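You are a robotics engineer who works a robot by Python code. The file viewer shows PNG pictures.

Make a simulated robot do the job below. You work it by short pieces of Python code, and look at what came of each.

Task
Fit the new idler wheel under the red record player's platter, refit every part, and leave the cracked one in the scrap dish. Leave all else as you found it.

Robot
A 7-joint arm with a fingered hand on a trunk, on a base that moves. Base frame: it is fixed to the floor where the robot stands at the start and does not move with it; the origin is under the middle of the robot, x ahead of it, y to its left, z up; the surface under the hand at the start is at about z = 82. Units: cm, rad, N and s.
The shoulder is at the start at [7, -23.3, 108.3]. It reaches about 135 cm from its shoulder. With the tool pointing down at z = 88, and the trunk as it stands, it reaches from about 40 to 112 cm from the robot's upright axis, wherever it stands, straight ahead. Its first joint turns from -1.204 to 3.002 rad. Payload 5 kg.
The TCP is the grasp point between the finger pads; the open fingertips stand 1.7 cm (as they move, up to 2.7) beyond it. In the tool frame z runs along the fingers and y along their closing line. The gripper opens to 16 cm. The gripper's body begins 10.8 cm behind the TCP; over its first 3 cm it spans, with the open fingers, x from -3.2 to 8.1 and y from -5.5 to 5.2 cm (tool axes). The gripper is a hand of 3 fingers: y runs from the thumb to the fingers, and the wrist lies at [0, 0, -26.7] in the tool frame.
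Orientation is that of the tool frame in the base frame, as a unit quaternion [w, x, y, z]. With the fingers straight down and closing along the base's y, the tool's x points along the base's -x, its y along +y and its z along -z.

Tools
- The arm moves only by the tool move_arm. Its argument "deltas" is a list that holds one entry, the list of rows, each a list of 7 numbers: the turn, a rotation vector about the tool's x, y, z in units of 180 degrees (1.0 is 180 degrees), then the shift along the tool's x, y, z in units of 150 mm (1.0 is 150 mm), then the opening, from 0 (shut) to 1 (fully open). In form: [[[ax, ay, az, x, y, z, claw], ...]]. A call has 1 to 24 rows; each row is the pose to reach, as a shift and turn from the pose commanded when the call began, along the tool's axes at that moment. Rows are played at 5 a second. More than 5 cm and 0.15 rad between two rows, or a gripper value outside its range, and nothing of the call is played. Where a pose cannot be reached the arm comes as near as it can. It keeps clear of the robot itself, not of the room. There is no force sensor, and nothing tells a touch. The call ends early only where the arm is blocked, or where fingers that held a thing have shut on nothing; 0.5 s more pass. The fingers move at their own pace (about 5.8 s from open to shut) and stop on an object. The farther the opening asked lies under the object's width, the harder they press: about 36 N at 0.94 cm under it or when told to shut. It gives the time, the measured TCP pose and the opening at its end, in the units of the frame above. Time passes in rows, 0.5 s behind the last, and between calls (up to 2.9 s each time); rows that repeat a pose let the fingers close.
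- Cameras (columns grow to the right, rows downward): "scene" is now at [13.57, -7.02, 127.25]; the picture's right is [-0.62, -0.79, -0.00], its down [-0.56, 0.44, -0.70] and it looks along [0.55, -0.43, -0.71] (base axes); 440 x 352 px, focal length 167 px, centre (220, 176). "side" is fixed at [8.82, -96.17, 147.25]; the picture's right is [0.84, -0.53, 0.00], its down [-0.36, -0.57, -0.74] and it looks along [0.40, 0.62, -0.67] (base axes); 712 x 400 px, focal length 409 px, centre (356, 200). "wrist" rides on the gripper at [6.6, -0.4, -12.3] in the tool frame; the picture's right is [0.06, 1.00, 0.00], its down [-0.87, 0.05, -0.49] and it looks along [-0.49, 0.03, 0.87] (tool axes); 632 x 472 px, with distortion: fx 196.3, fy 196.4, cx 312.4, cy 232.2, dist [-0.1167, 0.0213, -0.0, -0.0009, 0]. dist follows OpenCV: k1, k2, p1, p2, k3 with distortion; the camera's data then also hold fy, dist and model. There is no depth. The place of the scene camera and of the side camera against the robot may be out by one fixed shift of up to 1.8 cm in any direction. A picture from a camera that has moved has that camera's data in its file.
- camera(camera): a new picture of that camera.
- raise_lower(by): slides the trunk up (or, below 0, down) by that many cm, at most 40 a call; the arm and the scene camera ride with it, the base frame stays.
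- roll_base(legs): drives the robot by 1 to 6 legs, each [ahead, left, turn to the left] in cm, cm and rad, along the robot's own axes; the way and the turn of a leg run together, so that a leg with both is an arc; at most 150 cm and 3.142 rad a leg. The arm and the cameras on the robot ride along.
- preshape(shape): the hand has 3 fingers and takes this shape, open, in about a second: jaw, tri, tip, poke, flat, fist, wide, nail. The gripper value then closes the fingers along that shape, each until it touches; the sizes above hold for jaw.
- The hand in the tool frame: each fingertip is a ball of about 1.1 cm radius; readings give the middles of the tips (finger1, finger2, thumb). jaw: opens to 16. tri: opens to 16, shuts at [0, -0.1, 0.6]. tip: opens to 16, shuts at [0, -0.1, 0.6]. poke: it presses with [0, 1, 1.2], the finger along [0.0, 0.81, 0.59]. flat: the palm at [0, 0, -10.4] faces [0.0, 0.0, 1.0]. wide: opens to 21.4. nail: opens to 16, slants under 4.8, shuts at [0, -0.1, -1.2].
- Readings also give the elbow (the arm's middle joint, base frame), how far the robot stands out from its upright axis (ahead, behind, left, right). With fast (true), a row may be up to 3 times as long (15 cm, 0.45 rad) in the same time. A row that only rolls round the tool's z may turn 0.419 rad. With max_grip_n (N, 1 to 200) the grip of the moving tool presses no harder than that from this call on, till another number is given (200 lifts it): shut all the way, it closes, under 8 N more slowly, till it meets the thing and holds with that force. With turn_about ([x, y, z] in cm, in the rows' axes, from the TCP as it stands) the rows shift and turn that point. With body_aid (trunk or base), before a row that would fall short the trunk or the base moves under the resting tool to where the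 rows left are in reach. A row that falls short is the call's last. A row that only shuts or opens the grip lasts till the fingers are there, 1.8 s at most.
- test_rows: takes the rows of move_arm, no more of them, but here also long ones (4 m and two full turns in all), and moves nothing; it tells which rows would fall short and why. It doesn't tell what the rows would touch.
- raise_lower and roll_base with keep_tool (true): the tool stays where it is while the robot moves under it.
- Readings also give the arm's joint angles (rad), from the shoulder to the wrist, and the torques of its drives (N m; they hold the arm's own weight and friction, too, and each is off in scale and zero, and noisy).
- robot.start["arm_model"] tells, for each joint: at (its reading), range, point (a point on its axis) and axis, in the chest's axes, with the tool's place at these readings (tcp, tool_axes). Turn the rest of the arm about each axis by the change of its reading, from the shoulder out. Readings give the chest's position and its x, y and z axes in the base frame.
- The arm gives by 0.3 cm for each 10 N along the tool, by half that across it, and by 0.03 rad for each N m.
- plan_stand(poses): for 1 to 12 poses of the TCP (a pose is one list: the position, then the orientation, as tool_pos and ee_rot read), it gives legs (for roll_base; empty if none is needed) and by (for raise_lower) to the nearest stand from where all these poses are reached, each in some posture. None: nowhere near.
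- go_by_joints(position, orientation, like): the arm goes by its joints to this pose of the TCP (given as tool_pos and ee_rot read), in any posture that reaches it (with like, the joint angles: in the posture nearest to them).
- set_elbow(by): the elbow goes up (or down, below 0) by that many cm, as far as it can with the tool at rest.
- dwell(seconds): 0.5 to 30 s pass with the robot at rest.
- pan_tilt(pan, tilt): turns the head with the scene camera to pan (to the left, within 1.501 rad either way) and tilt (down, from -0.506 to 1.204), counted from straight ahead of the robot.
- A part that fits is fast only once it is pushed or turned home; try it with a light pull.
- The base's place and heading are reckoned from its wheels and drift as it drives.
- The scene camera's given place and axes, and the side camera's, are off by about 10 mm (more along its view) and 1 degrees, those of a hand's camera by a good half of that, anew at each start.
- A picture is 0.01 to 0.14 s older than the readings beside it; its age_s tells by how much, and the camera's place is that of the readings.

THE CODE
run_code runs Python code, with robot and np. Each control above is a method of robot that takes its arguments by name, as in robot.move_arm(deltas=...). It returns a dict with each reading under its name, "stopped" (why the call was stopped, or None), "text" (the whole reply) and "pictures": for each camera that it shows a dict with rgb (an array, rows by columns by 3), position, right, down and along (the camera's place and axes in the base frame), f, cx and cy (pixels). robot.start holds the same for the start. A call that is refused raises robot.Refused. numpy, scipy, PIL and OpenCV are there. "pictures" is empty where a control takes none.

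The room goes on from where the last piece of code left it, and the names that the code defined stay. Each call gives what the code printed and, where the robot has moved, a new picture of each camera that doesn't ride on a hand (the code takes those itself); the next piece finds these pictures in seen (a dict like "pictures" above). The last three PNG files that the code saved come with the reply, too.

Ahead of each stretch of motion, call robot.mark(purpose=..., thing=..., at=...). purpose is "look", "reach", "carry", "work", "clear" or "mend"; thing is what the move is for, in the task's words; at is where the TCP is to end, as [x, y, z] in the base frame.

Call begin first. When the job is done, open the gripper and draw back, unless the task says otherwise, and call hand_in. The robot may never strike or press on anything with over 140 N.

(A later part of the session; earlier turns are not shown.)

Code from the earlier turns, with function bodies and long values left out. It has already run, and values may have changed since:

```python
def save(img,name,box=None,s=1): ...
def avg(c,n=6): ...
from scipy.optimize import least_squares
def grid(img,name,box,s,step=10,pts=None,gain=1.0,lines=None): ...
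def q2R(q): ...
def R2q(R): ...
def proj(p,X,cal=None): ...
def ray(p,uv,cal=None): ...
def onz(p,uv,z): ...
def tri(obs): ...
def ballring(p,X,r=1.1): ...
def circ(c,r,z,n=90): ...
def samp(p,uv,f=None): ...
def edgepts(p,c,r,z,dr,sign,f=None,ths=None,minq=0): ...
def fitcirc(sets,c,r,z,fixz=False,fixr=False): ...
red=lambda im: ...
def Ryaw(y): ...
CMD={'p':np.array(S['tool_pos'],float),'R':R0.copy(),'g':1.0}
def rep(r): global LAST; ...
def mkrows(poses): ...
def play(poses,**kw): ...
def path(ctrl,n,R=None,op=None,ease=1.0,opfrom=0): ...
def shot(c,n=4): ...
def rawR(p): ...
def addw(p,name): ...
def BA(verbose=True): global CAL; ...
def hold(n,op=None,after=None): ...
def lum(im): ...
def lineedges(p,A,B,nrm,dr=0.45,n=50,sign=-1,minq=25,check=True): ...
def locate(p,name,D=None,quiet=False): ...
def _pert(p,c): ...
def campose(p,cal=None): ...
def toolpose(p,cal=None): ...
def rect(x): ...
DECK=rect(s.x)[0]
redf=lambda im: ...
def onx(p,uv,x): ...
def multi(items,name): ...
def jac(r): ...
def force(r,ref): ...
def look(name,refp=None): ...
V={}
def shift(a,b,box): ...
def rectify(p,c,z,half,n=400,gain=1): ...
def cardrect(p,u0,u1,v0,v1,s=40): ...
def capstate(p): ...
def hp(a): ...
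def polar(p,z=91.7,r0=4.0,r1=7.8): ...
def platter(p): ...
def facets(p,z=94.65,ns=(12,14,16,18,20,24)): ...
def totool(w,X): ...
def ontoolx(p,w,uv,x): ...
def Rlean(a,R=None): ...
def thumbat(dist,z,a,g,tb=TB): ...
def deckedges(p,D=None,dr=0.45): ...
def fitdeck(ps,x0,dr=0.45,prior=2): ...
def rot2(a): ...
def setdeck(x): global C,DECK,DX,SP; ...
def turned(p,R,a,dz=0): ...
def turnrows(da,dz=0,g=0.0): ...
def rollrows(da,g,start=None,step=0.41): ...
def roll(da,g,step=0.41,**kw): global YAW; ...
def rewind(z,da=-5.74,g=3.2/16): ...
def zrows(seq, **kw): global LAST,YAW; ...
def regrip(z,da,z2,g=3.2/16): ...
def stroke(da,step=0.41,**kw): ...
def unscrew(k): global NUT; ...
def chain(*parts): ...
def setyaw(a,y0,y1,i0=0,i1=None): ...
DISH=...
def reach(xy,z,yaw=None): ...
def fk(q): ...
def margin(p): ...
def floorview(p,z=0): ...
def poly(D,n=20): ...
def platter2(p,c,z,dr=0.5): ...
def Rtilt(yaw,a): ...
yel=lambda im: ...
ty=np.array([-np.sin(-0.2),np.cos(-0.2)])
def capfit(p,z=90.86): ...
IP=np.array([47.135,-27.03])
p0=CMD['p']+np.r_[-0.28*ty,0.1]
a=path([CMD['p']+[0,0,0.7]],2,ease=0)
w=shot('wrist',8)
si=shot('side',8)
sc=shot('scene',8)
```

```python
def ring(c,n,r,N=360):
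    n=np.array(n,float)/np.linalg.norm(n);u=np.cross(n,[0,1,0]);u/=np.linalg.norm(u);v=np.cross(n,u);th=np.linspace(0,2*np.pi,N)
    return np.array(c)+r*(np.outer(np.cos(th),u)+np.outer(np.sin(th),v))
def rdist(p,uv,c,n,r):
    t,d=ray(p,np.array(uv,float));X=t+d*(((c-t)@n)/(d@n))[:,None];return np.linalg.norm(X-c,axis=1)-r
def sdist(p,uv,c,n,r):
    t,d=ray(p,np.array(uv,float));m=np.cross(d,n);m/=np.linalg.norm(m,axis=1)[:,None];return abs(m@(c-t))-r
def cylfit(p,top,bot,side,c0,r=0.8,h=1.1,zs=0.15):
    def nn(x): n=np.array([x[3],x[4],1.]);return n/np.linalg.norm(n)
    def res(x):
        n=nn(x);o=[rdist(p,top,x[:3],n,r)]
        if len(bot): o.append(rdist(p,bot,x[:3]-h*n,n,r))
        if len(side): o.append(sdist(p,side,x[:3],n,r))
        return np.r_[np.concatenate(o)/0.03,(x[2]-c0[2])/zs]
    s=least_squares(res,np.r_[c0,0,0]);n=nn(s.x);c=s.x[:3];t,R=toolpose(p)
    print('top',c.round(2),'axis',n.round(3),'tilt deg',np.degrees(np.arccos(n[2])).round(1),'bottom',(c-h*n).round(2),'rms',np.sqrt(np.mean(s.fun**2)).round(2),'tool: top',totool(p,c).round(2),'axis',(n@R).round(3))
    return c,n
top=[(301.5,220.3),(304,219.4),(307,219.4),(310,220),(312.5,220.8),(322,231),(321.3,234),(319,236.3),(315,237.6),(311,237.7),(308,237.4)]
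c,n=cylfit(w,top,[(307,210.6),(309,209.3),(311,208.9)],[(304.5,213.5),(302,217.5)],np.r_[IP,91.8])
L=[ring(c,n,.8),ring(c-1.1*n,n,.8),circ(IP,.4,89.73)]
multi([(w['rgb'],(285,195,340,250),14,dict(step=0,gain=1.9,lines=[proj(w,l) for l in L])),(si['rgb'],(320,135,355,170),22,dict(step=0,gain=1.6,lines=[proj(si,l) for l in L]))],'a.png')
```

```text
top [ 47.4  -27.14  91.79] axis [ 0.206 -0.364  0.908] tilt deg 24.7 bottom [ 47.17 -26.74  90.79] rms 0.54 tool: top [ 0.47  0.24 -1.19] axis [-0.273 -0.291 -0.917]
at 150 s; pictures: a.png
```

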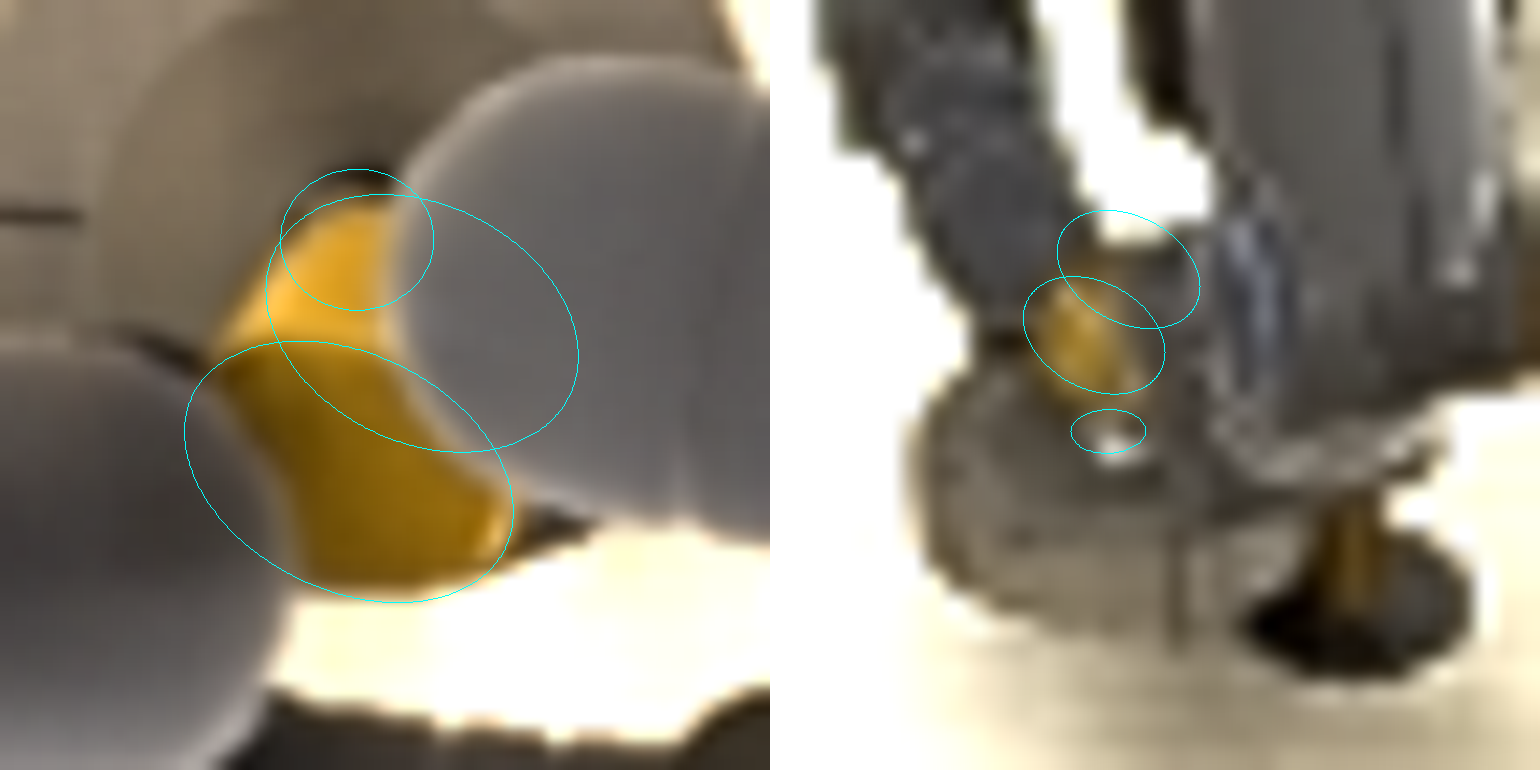

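```python
robot.mark(purpose="carry",thing="yellow cap",at=[63.5,-3.7,83.0])
a=path([CMD['p']+[0,0,0.9]],2,ease=0)
r=play(a,max_grip_n=15)
w,sc,si=look('c9')
multi([(V['c8'][0]['rgb'],(275,180,345,250),11,dict(step=5,gain=1.7)),(w['rgb'],(275,180,345,250),11,dict(step=5,gain=1.7))],'a.png')
multi([(si['rgb'],(320,130,365,175),18,dict(step=0,gain=1.3)),(sc['rgb'],(245,120,280,150),24,dict(step=0,gain=1.3))],'b.png')
```

```text
t 151.4 stopped None pos [47.8, -27.41, 91.46] err [ 0.02 -0.01 -0.07] rot err [-0.0027  0.0017  0.0017] open 0.0 tips [[1.59, 1.29, -0.87], [-1.54, 0.78, -1.41], [0.01, -1.23, -1.2]]
  q [0.082, 2.143, -0.059, 2.257, -1.187, 0.468, 0.939] tau [15.28, 38.1, 16.57, -7.87, 0.42, -0.12, 0.01] chest [0.16, 26.21, 108.4]
c9 d [ 0.122   0.2201 -0.0038  0.0004 -0.0004  0.0006] [50, 10, 0, 15] rms px 0.08 tool [ 47.72 -27.45  91.45] read [ 47.8  -27.41  91.46] cmd [ 47.78 -27.4   91.53]
tips [[46.42, -25.9, 92.36], [49.38, -27.03, 92.88], [47.47, -28.69, 92.61]] force [0.5 0.5 1.1]
at 151 s; pictures: scene, side, a.png, b.png
```

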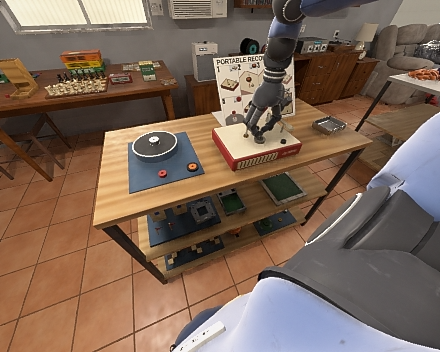

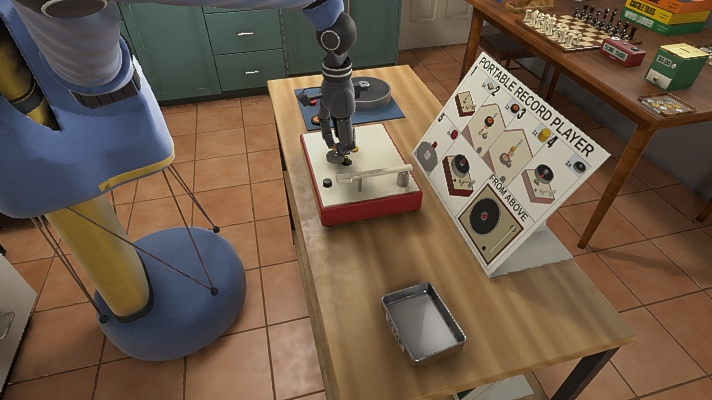

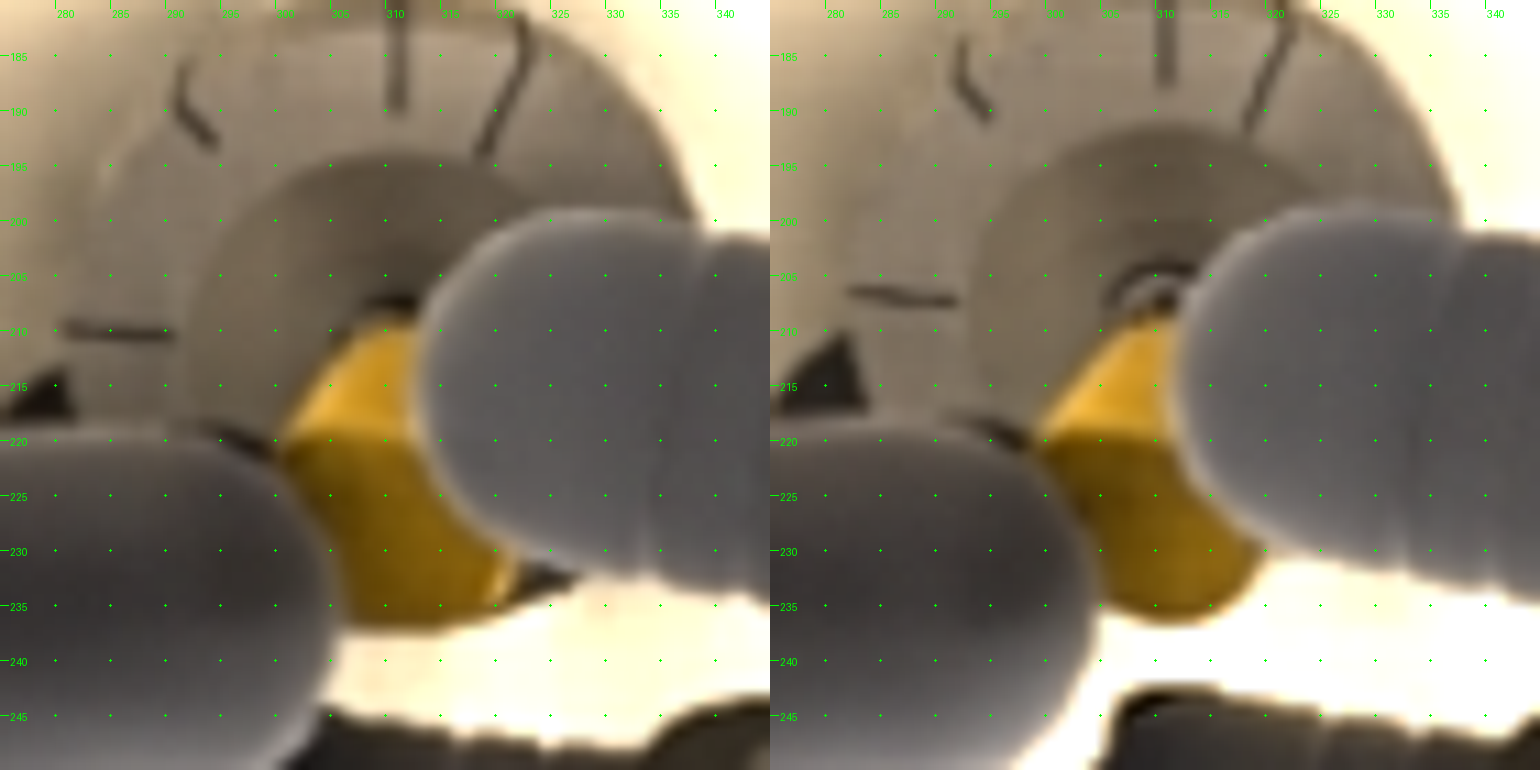

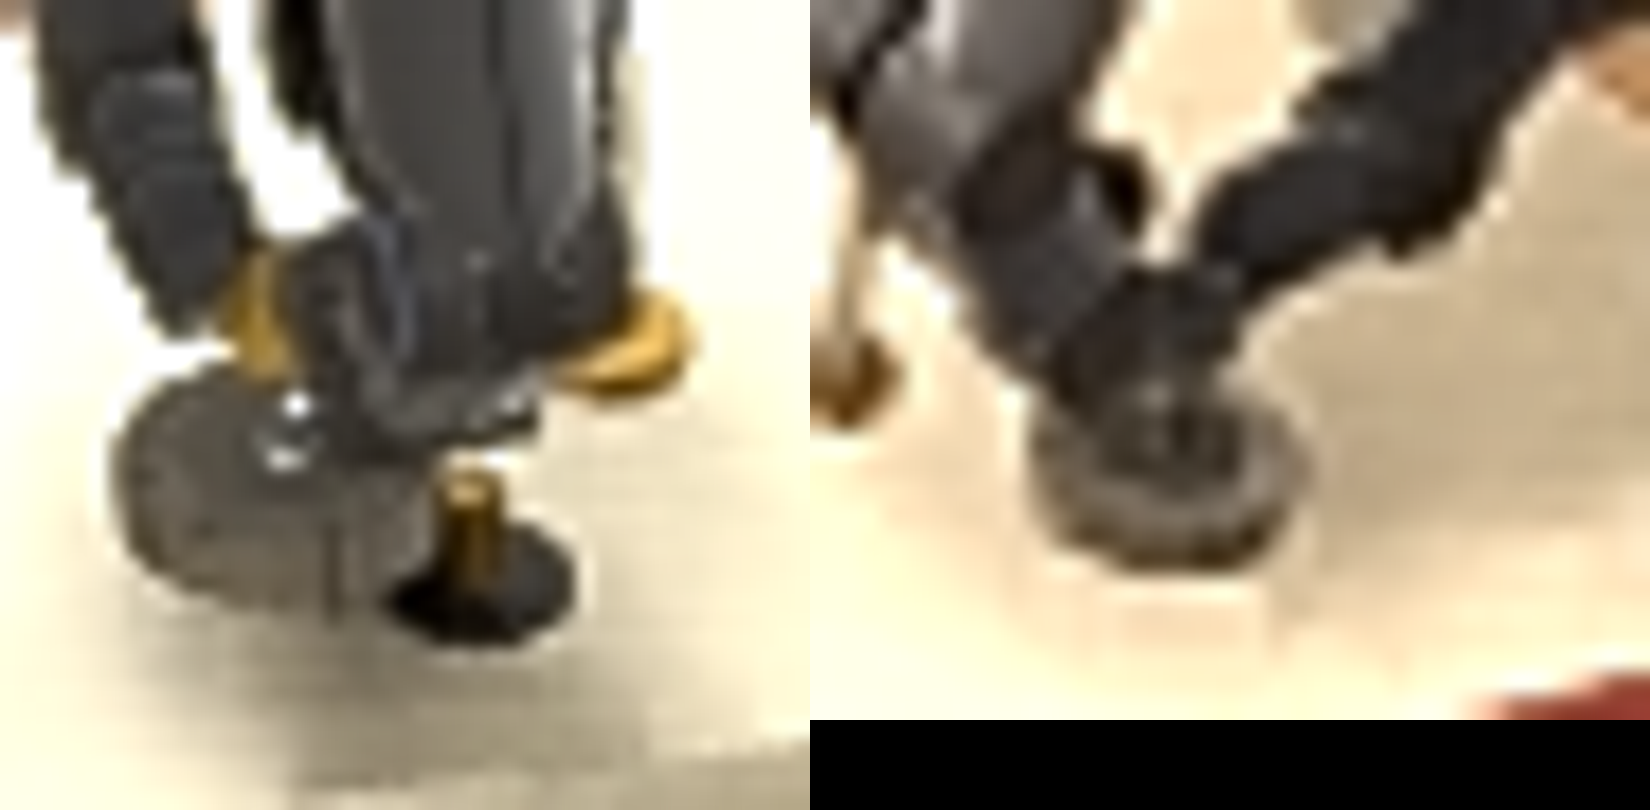

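```python
print(DECK.round(2))
top=[(300,219.8),(303,219),(306,219.2),(309,220),(311.5,221.2),(320,230),(319.3,233),(317,235.4),(314,236.6),(310.5,236.8),(307,236.1)]
c,n=cylfit(w,top,[(307,210.3),(309,208.9),(311,208.4)],[(304,213.2),(301,217)],np.r_[IP,92.55])
robot.mark(purpose="carry",thing="yellow cap",at=[50.5,-17.5,88.4])
a=path([(48.3,-24,92.2),(50.5,-17.5,92.5),(50.5,-17.5,88.42)],7,R=Rtilt(-0.2,-0.1),ease=0.7)
print(np.array([x[0] for x in a]).round(1).tolist())
r=play(a)
w,sc,si=look('c10')
multi([(V['c9'][0]['rgb'],(275,180,345,250),11,dict(step=5,gain=1.7)),(w['rgb'],(275,180,345,250),11,dict(step=5,gain=1.7))],'a.png')
multi([(si['rgb'],(305,115,365,175),14,dict(step=0,gain=1.2)),(sc['rgb'],(225,120,270,155),20,dict(step=0,gain=1.2))],'b.png')
```

```text
[[ 45.54 -12.57  88.03]
 [ 36.92 -39.7   88.03]
 [ 57.35 -46.19  88.03]
 [ 65.98 -19.07  88.03]]
top [ 47.39 -27.26  92.37] axis [ 0.23  -0.436  0.87 ] tilt deg 29.5 bottom [ 47.13 -26.78  91.41] rms 0.83 tool: top [ 0.37  0.15 -0.92] axis [-0.309 -0.356 -0.882]
[[47.9, -26.4, 91.7], [48.3, -24.8, 91.9], [48.9, -22.7, 91.9], [49.5, -20.5, 91.6], [50.1, -18.6, 90.8], [50.5, -17.6, 89.4], [50.5, -17.5, 88.4]]
t 153.3 stopped None pos [50.39, -17.53, 88.68] err [-0.11 -0.03  0.26] rot err [-0.0007 -0.002  -0.0024] open 0.0 tips [[1.47, 1.29, -0.98], [-1.54, 0.91, -1.35], [-0.03, -1.31, -1.11]]
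  q [-0.267, 2.307, 0.243, 2.358, -1.077, 0.375, 1.272] tau [22.38, 27.66, 13.09, -6.66, 0.21, -0.46, 0.0] chest [0.22, 26.47, 108.49]
c10 d [ 0.0244  0.1573  0.0159  0.0002 -0.0002 -0.0005] [42, 0, 0, 35] rms px 0.08 tool [ 50.5  -17.49  88.54] read [ 50.39 -17.53  88.68] cmd [ 50.5  -17.5   88.42]
tips [[49.33, -15.84, 89.38], [52.21, -16.78, 89.8], [50.29, -18.66, 89.78]] force [ 1.  -1.  -6.2]
at 153 s; pictures: scene, side, a.png, b.png
```

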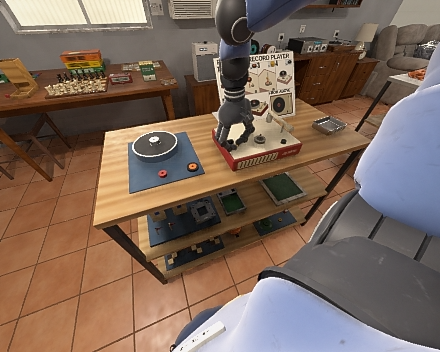

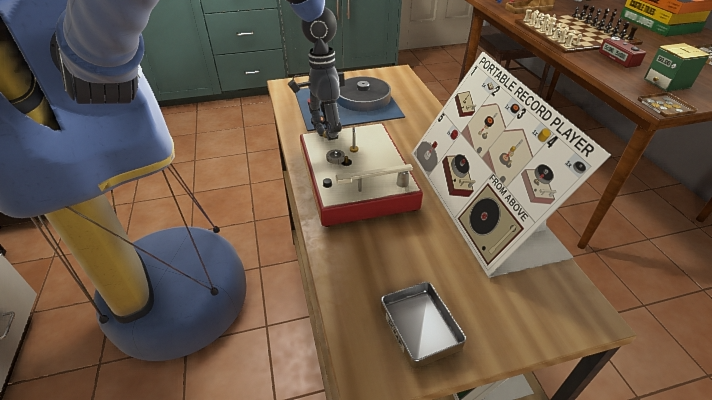

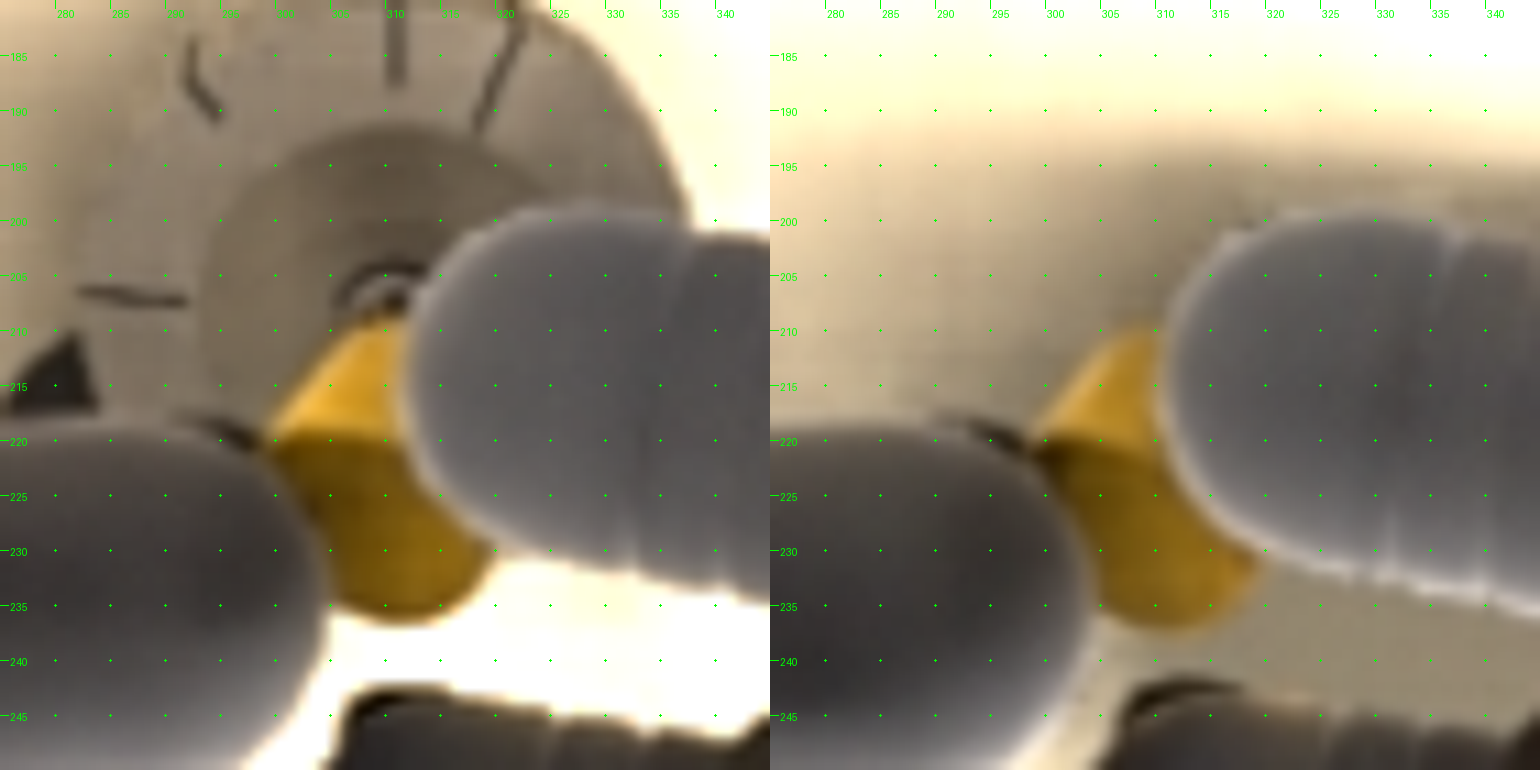

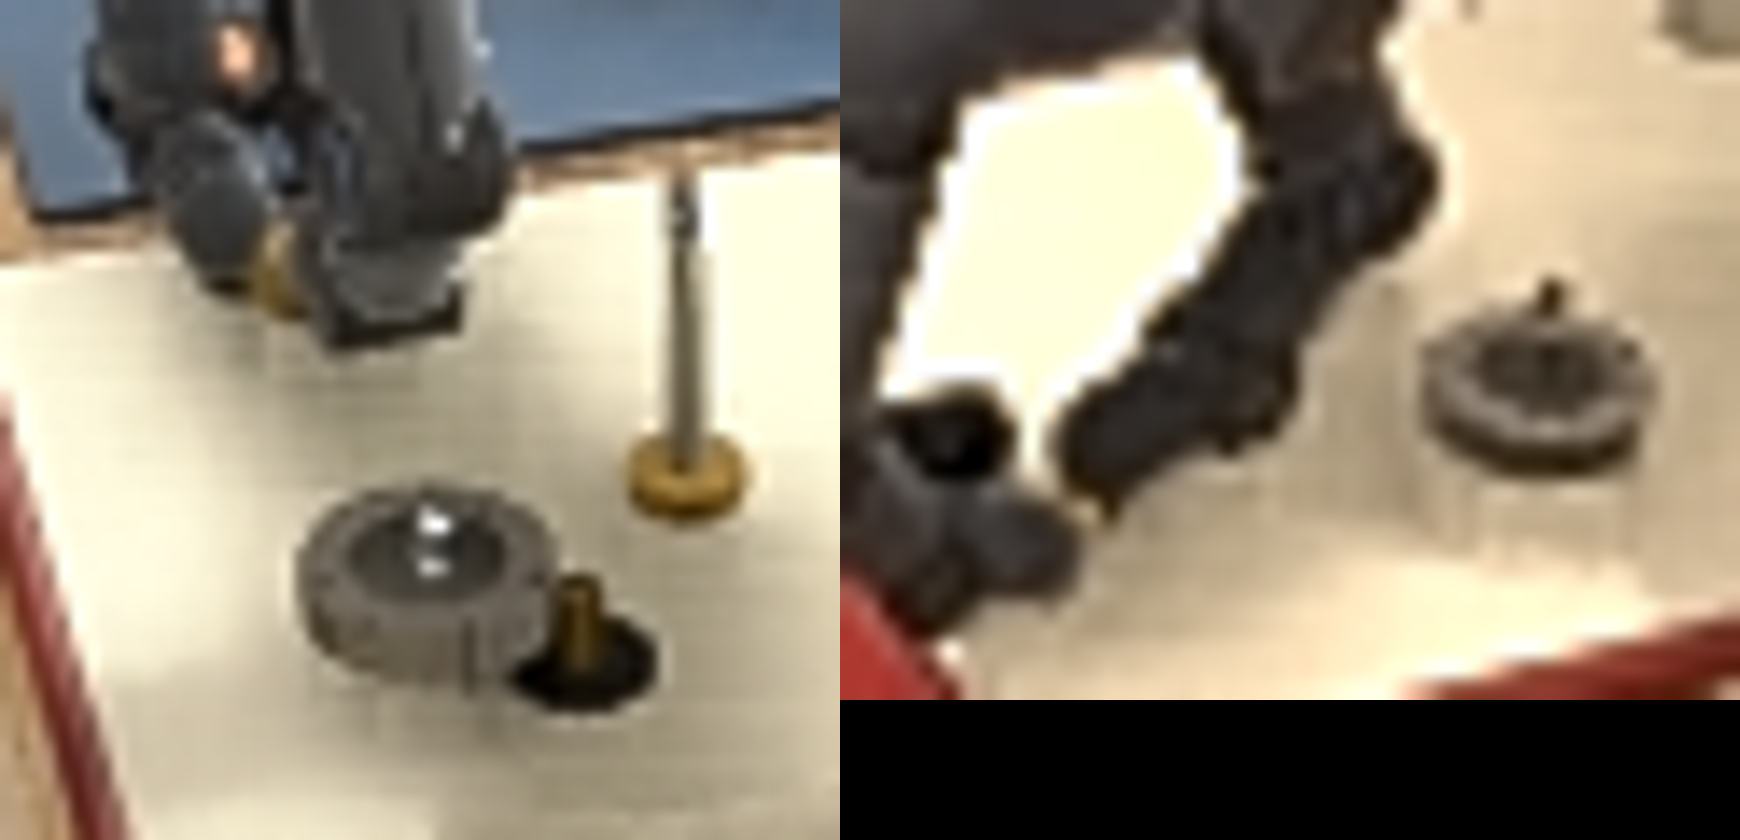

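```python
robot.mark(purpose="clear",thing="yellow cap",at=[50.5,-17.5,91])
p0=CMD['p']+[0,0,0.15]
a=[(p0,CMD['R'],1.3/16),(p0,CMD['R'],2.6/16)]
r=play(a)
w,sc,si=look('c11')
multi([(w['rgb'],(250,170,370,270),8,dict(step=10,gain=1.4)),(sc['rgb'],(225,120,270,155),16,dict(step=0,gain=1.2))],'a.png')
```

```text
t 154.6 stopped None pos [50.42, -17.56, 88.63] err [-0.08 -0.06  0.06] rot err [-0.0007 -0.002  -0.0024] open 2.48 tips [[1.46, 2.41, -1.22], [-1.52, 2.38, -1.18], [-0.03, -2.5, -1.31]]
  q [-0.265, 2.306, 0.243, 2.358, -1.077, 0.375, 1.272] tau [25.03, 28.35, 13.73, -7.32, -0.1, -0.22, 0.03] chest [0.26, 26.45, 108.47]
c11 d [ 0.0318  0.1668  0.0167  0.0002 -0.0003 -0.0005] [42, 0, 0, 36] rms px 0.09 tool [ 50.53 -17.51  88.49] read [ 50.42 -17.56  88.63] cmd [ 50.5  -17.5   88.57]
tips [[49.6, -14.75, 89.46], [52.51, -15.38, 89.43], [50.08, -19.83, 90.05]] force [-0.2 -1.  -1.1]
at 155 s; pictures: scene, side, a.png
```

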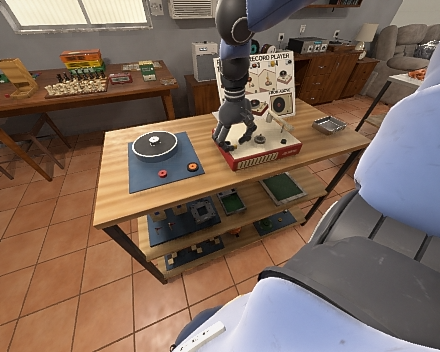

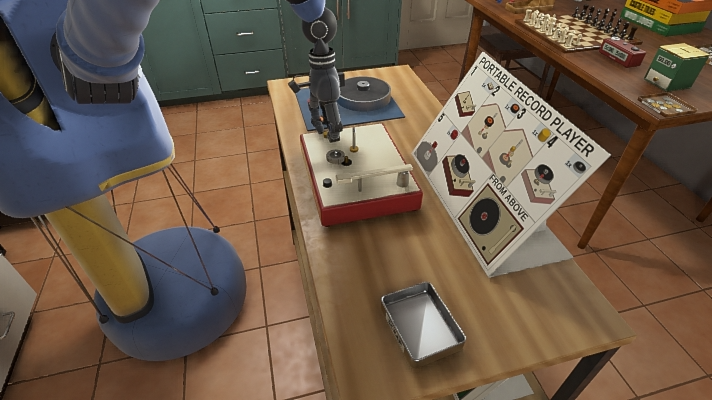

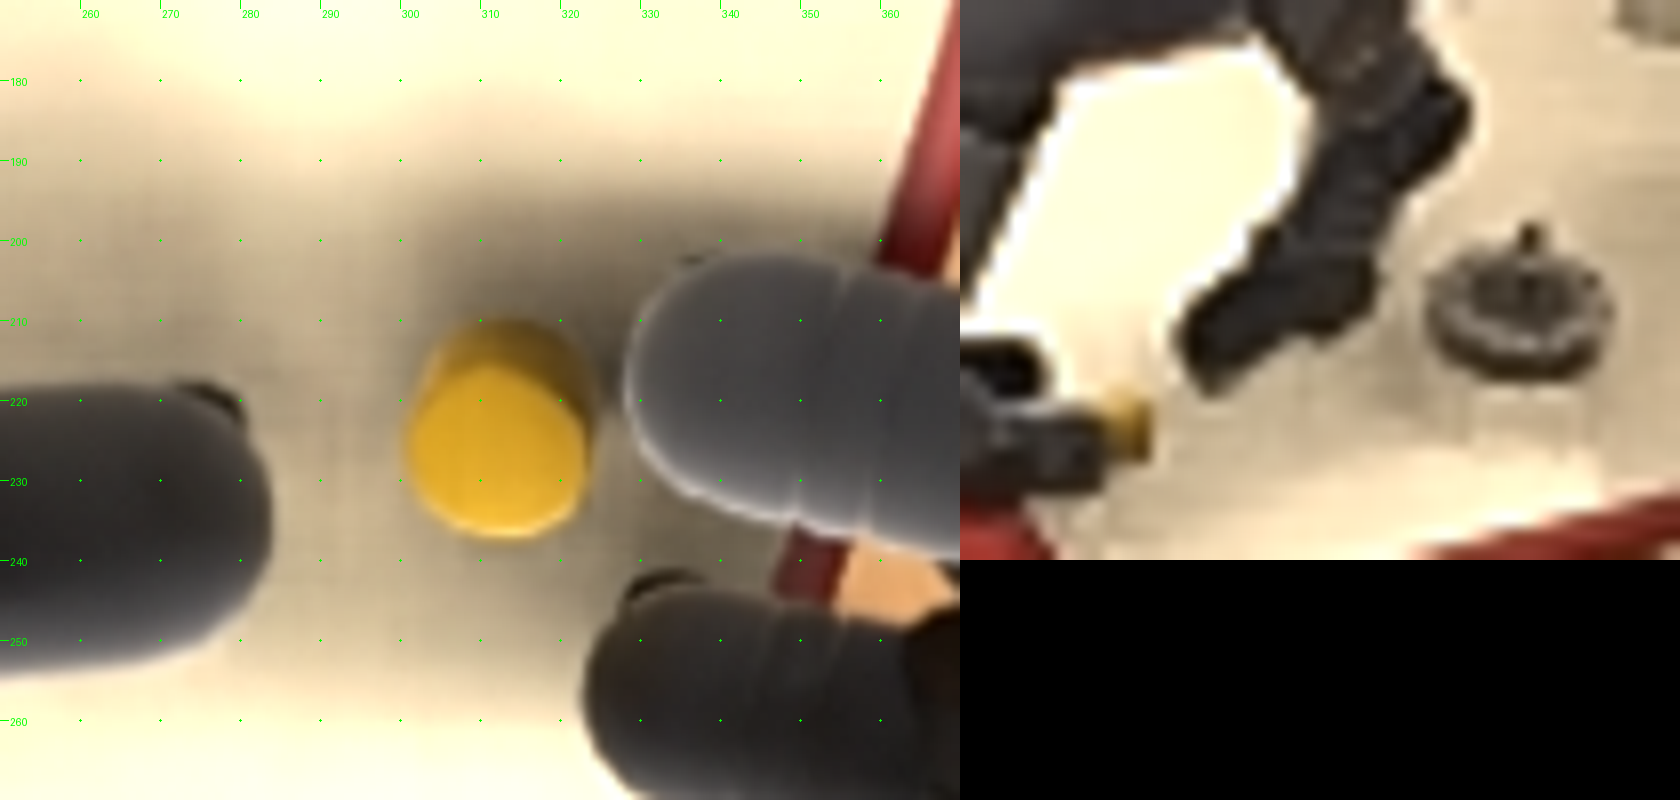

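```python
c0=onz(w,(312,226.5),89.13)
CAPXY=fitcirc([(w,edgepts(w,c0,0.8,89.13,0.2,-1,yel,minq=15))],c0,.8,89.13,fixz=True)[0];print(CAPXY)
robot.mark(purpose="reach",thing="cracked idler wheel",at=[47.12,-27.12,88.1])
tgt=np.r_[IP-0.08*ty,91.6]
a=path([(50.5,-17.5,93.5),np.r_[tgt[:2],95],tgt],8,R=Rtilt(-0.2,0.02),op=4.8,opfrom=1,ease=0.7)
print(np.array([x[0] for x in a]).round(1).tolist())
r=play(a);ref=[r]
w,sc,si=look('w1')
multi([(w['rgb'],(265,175,355,255),11,dict(step=10,gain=1.4,lines=[proj(w,circ(IP,2.2,89.73))])),(sc['rgb'],(225,120,280,155),14,dict(step=0,gain=1.2))],'a.png')
```

```text
[ 50.259 -16.984   0.778  89.13 ]
[[50.5, -17.6, 89.5], [50.2, -18.3, 90.9], [49.7, -19.7, 92.1], [49.0, -21.7, 93.0], [48.3, -23.7, 93.4], [47.6, -25.6, 93.3], [47.2, -26.9, 92.5], [47.1, -27.1, 91.6]]
t 156.8 stopped None pos [47.08, -27.11, 91.53] err [-0.04 -0.   -0.07] rot err [-0.0057  0.0026  0.0017] open 4.85 tips [[1.58, 3.49, -1.06], [-1.45, 3.41, -1.12], [0.02, -3.55, -1.27]]
  q [0.089, 2.145, -0.052, 2.276, -1.199, 0.461, 0.955] tau [14.82, 38.05, 16.38, -7.88, 0.27, -0.31, 0.0] chest [0.19, 26.35, 108.26]
w1 d [0. 0. 0. 0. 0. 0.] [50, 10, 0, 24] rms px 0.99 tool [ 47.03 -27.28  91.59] read [ 47.08 -27.11  91.53] cmd [ 47.12 -27.11  91.6 ]
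tips [[46.18, -23.56, 92.7], [49.13, -24.25, 92.76], [46.3, -30.77, 92.82]] force [0. 0. 0.]
at 157 s; pictures: scene, side, a.png
```

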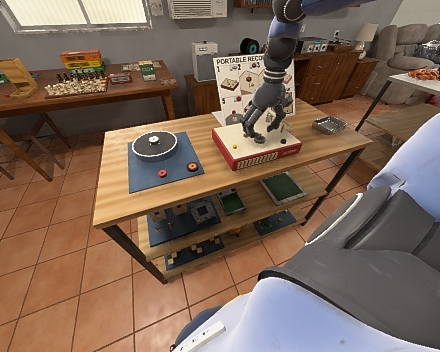

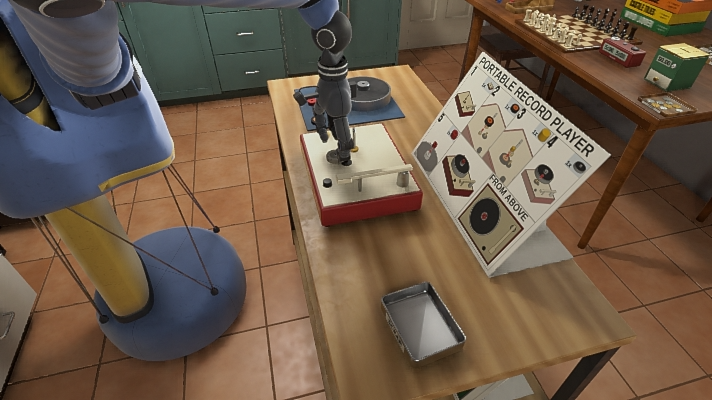

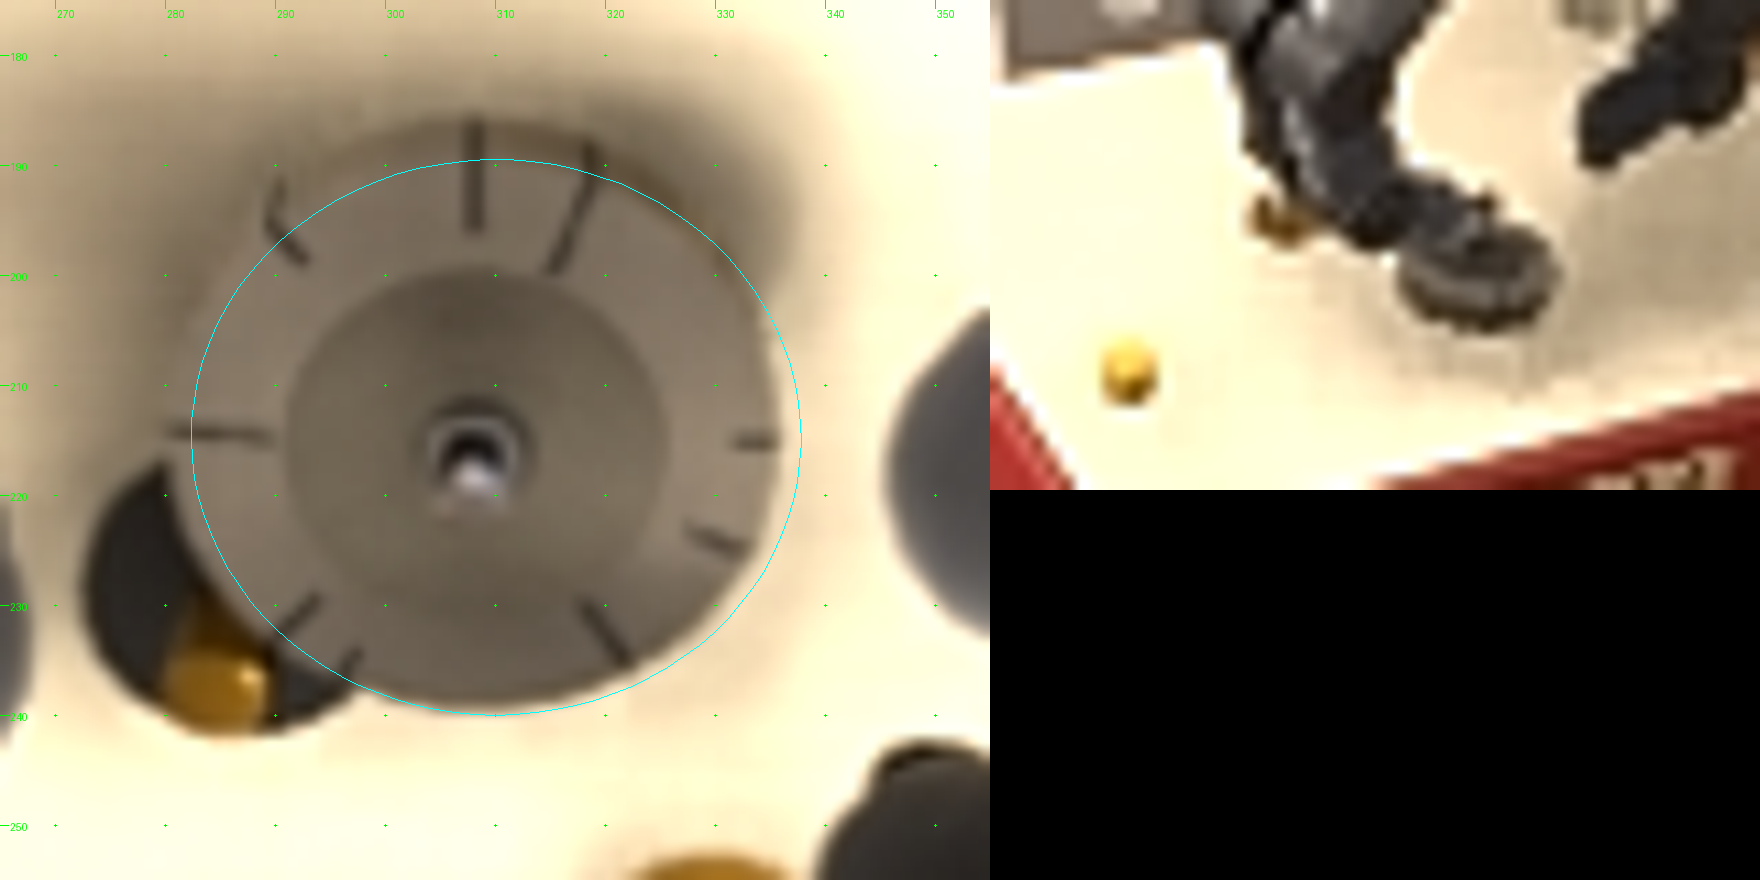

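```python
locate(w,'k1',DECK);V['k1']=V['w1']
tgt=np.r_[IP-0.08*ty+[0.02,0],88.2]
a=path([tgt],4); a+=hold(1,after=a); a+=hold(2,op=0,after=a)
r=play(a,max_grip_n=10)
w,sc,si=look('k2')
print('wheel in tool',totool(w,np.r_[IP,89.73]).round(2))
multi([(w['rgb'],(235,175,385,285),7,dict(step=10,gain=1.4,lines=[proj(w,circ(IP,2.2,89.73))])),(sc['rgb'],(225,120,280,155),12,dict(step=0,gain=1.2))],'a.png')
```

```text
k1 d [ 0.0768  0.2016 -0.1439  0.0005  0.0002  0.0035] [50, 11, 0, 22] rms px 0.09 tool [ 47.1  -27.1   91.53] read [ 47.08 -27.11  91.53] cmd [ 47.12 -27.11  91.6 ]
t 159.4 stopped None pos [47.16, -27.19, 88.24] err [ 0.02 -0.08  0.04] rot err [-0.0057  0.0026  0.0017] open 3.51 tips [[1.48, 2.78, -1.17], [-1.49, 2.8, -1.19], [0.01, -3.09, -1.28]]
  q [0.054, 2.112, -0.068, 2.29, -1.18, 0.396, 0.965] tau [15.95, 38.93, 16.87, -6.89, 0.31, -0.11, 0.03] chest [0.2, 26.33, 108.25]
k2 d [ 0.1832  0.1618  0.0326  0.0003 -0.0006  0.0027] [50, 14, 0, 10] rms px 0.13 tool [ 47.17 -27.1   88.19] read [ 47.16 -27.19  88.24] cmd [ 47.14 -27.11  88.2 ]
tips [[46.26, -24.1, 89.4], [49.18, -24.66, 89.42], [46.55, -30.14, 89.43]] force [-0.7  0.7  1.3]
wheel in tool [ 0.05  0.08 -1.53]
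at 159 s; pictures: scene, side, a.png
```

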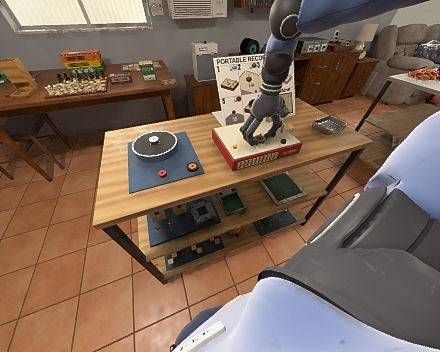

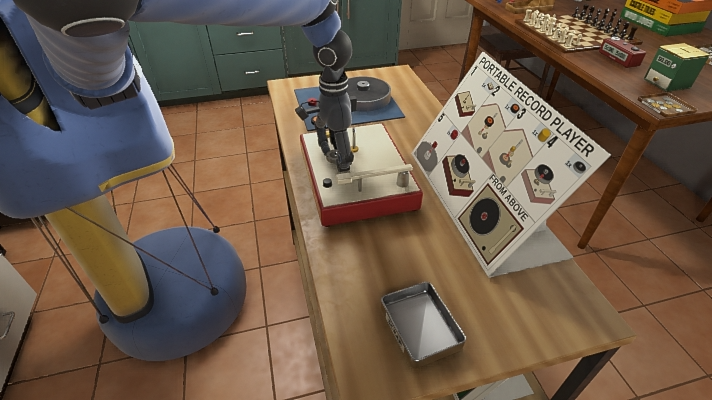

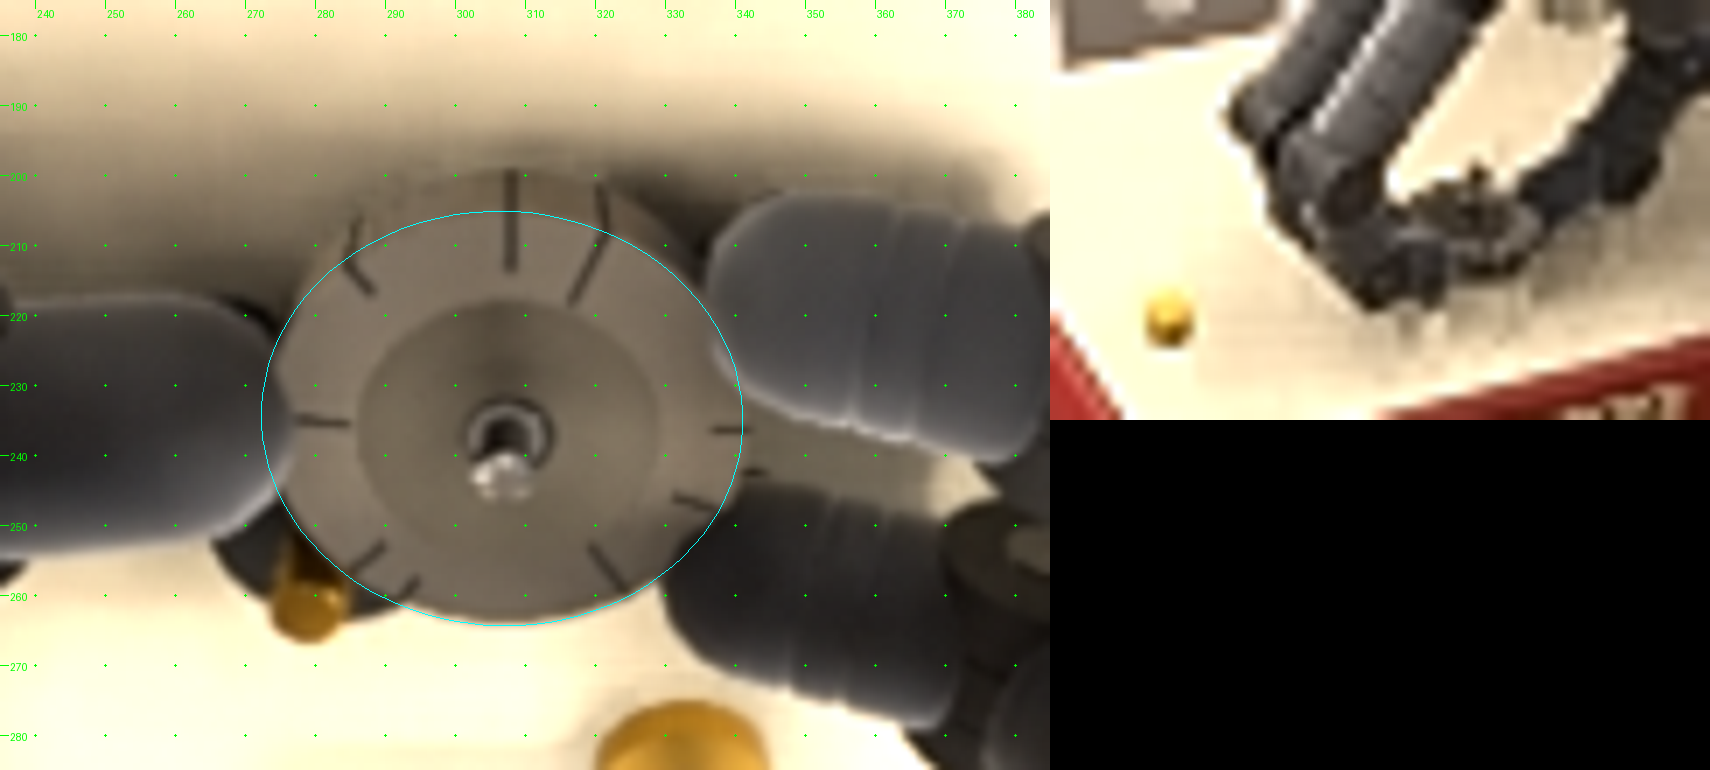

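```python
print(np.array(DISH).round(2))
p=V['k1'][0]
def onx(p,uv,x):
    t,d=ray(p,np.array([uv],float));T,R=toolpose(p);t=(t-T)@R;d=d[0]@R;return (t+d*(x-t[0])/d[0]).round(2)
grid(p['rgb'],'a.png',(80,180,540,330),4,step=20,gain=1.5)
grid(si['rgb'],'b.png',(370,272,480,372),10,step=10,gain=1.2,lines=[proj(si,np.r_[np.array(DISH),np.array(DISH)[:1]])])
T=[(np.array([47,-27,96.]),Ryaw(-0.2),0),(np.array([39.25,-70,96.]),Ryaw(-.2),0),(np.array([39.25,-70,82.5]),Ryaw(-.2),0)]
print(robot.test_rows(deltas=[mkrows(T)])['text'])
```

```text
[[ 45.21 -64.68  85.06]
 [ 42.82 -77.    85.09]
 [ 33.23 -75.58  84.92]
 [ 35.73 -62.72  84.69]]
every row is in reach
fingertips at the last pose, as now bent (base frame): [[38.4, -67.0, 83.8], [41.3, -67.6, 83.8], [38.7, -73.0, 84.0]]
at 159 s; pictures: scene, side, a.png, b.png
```

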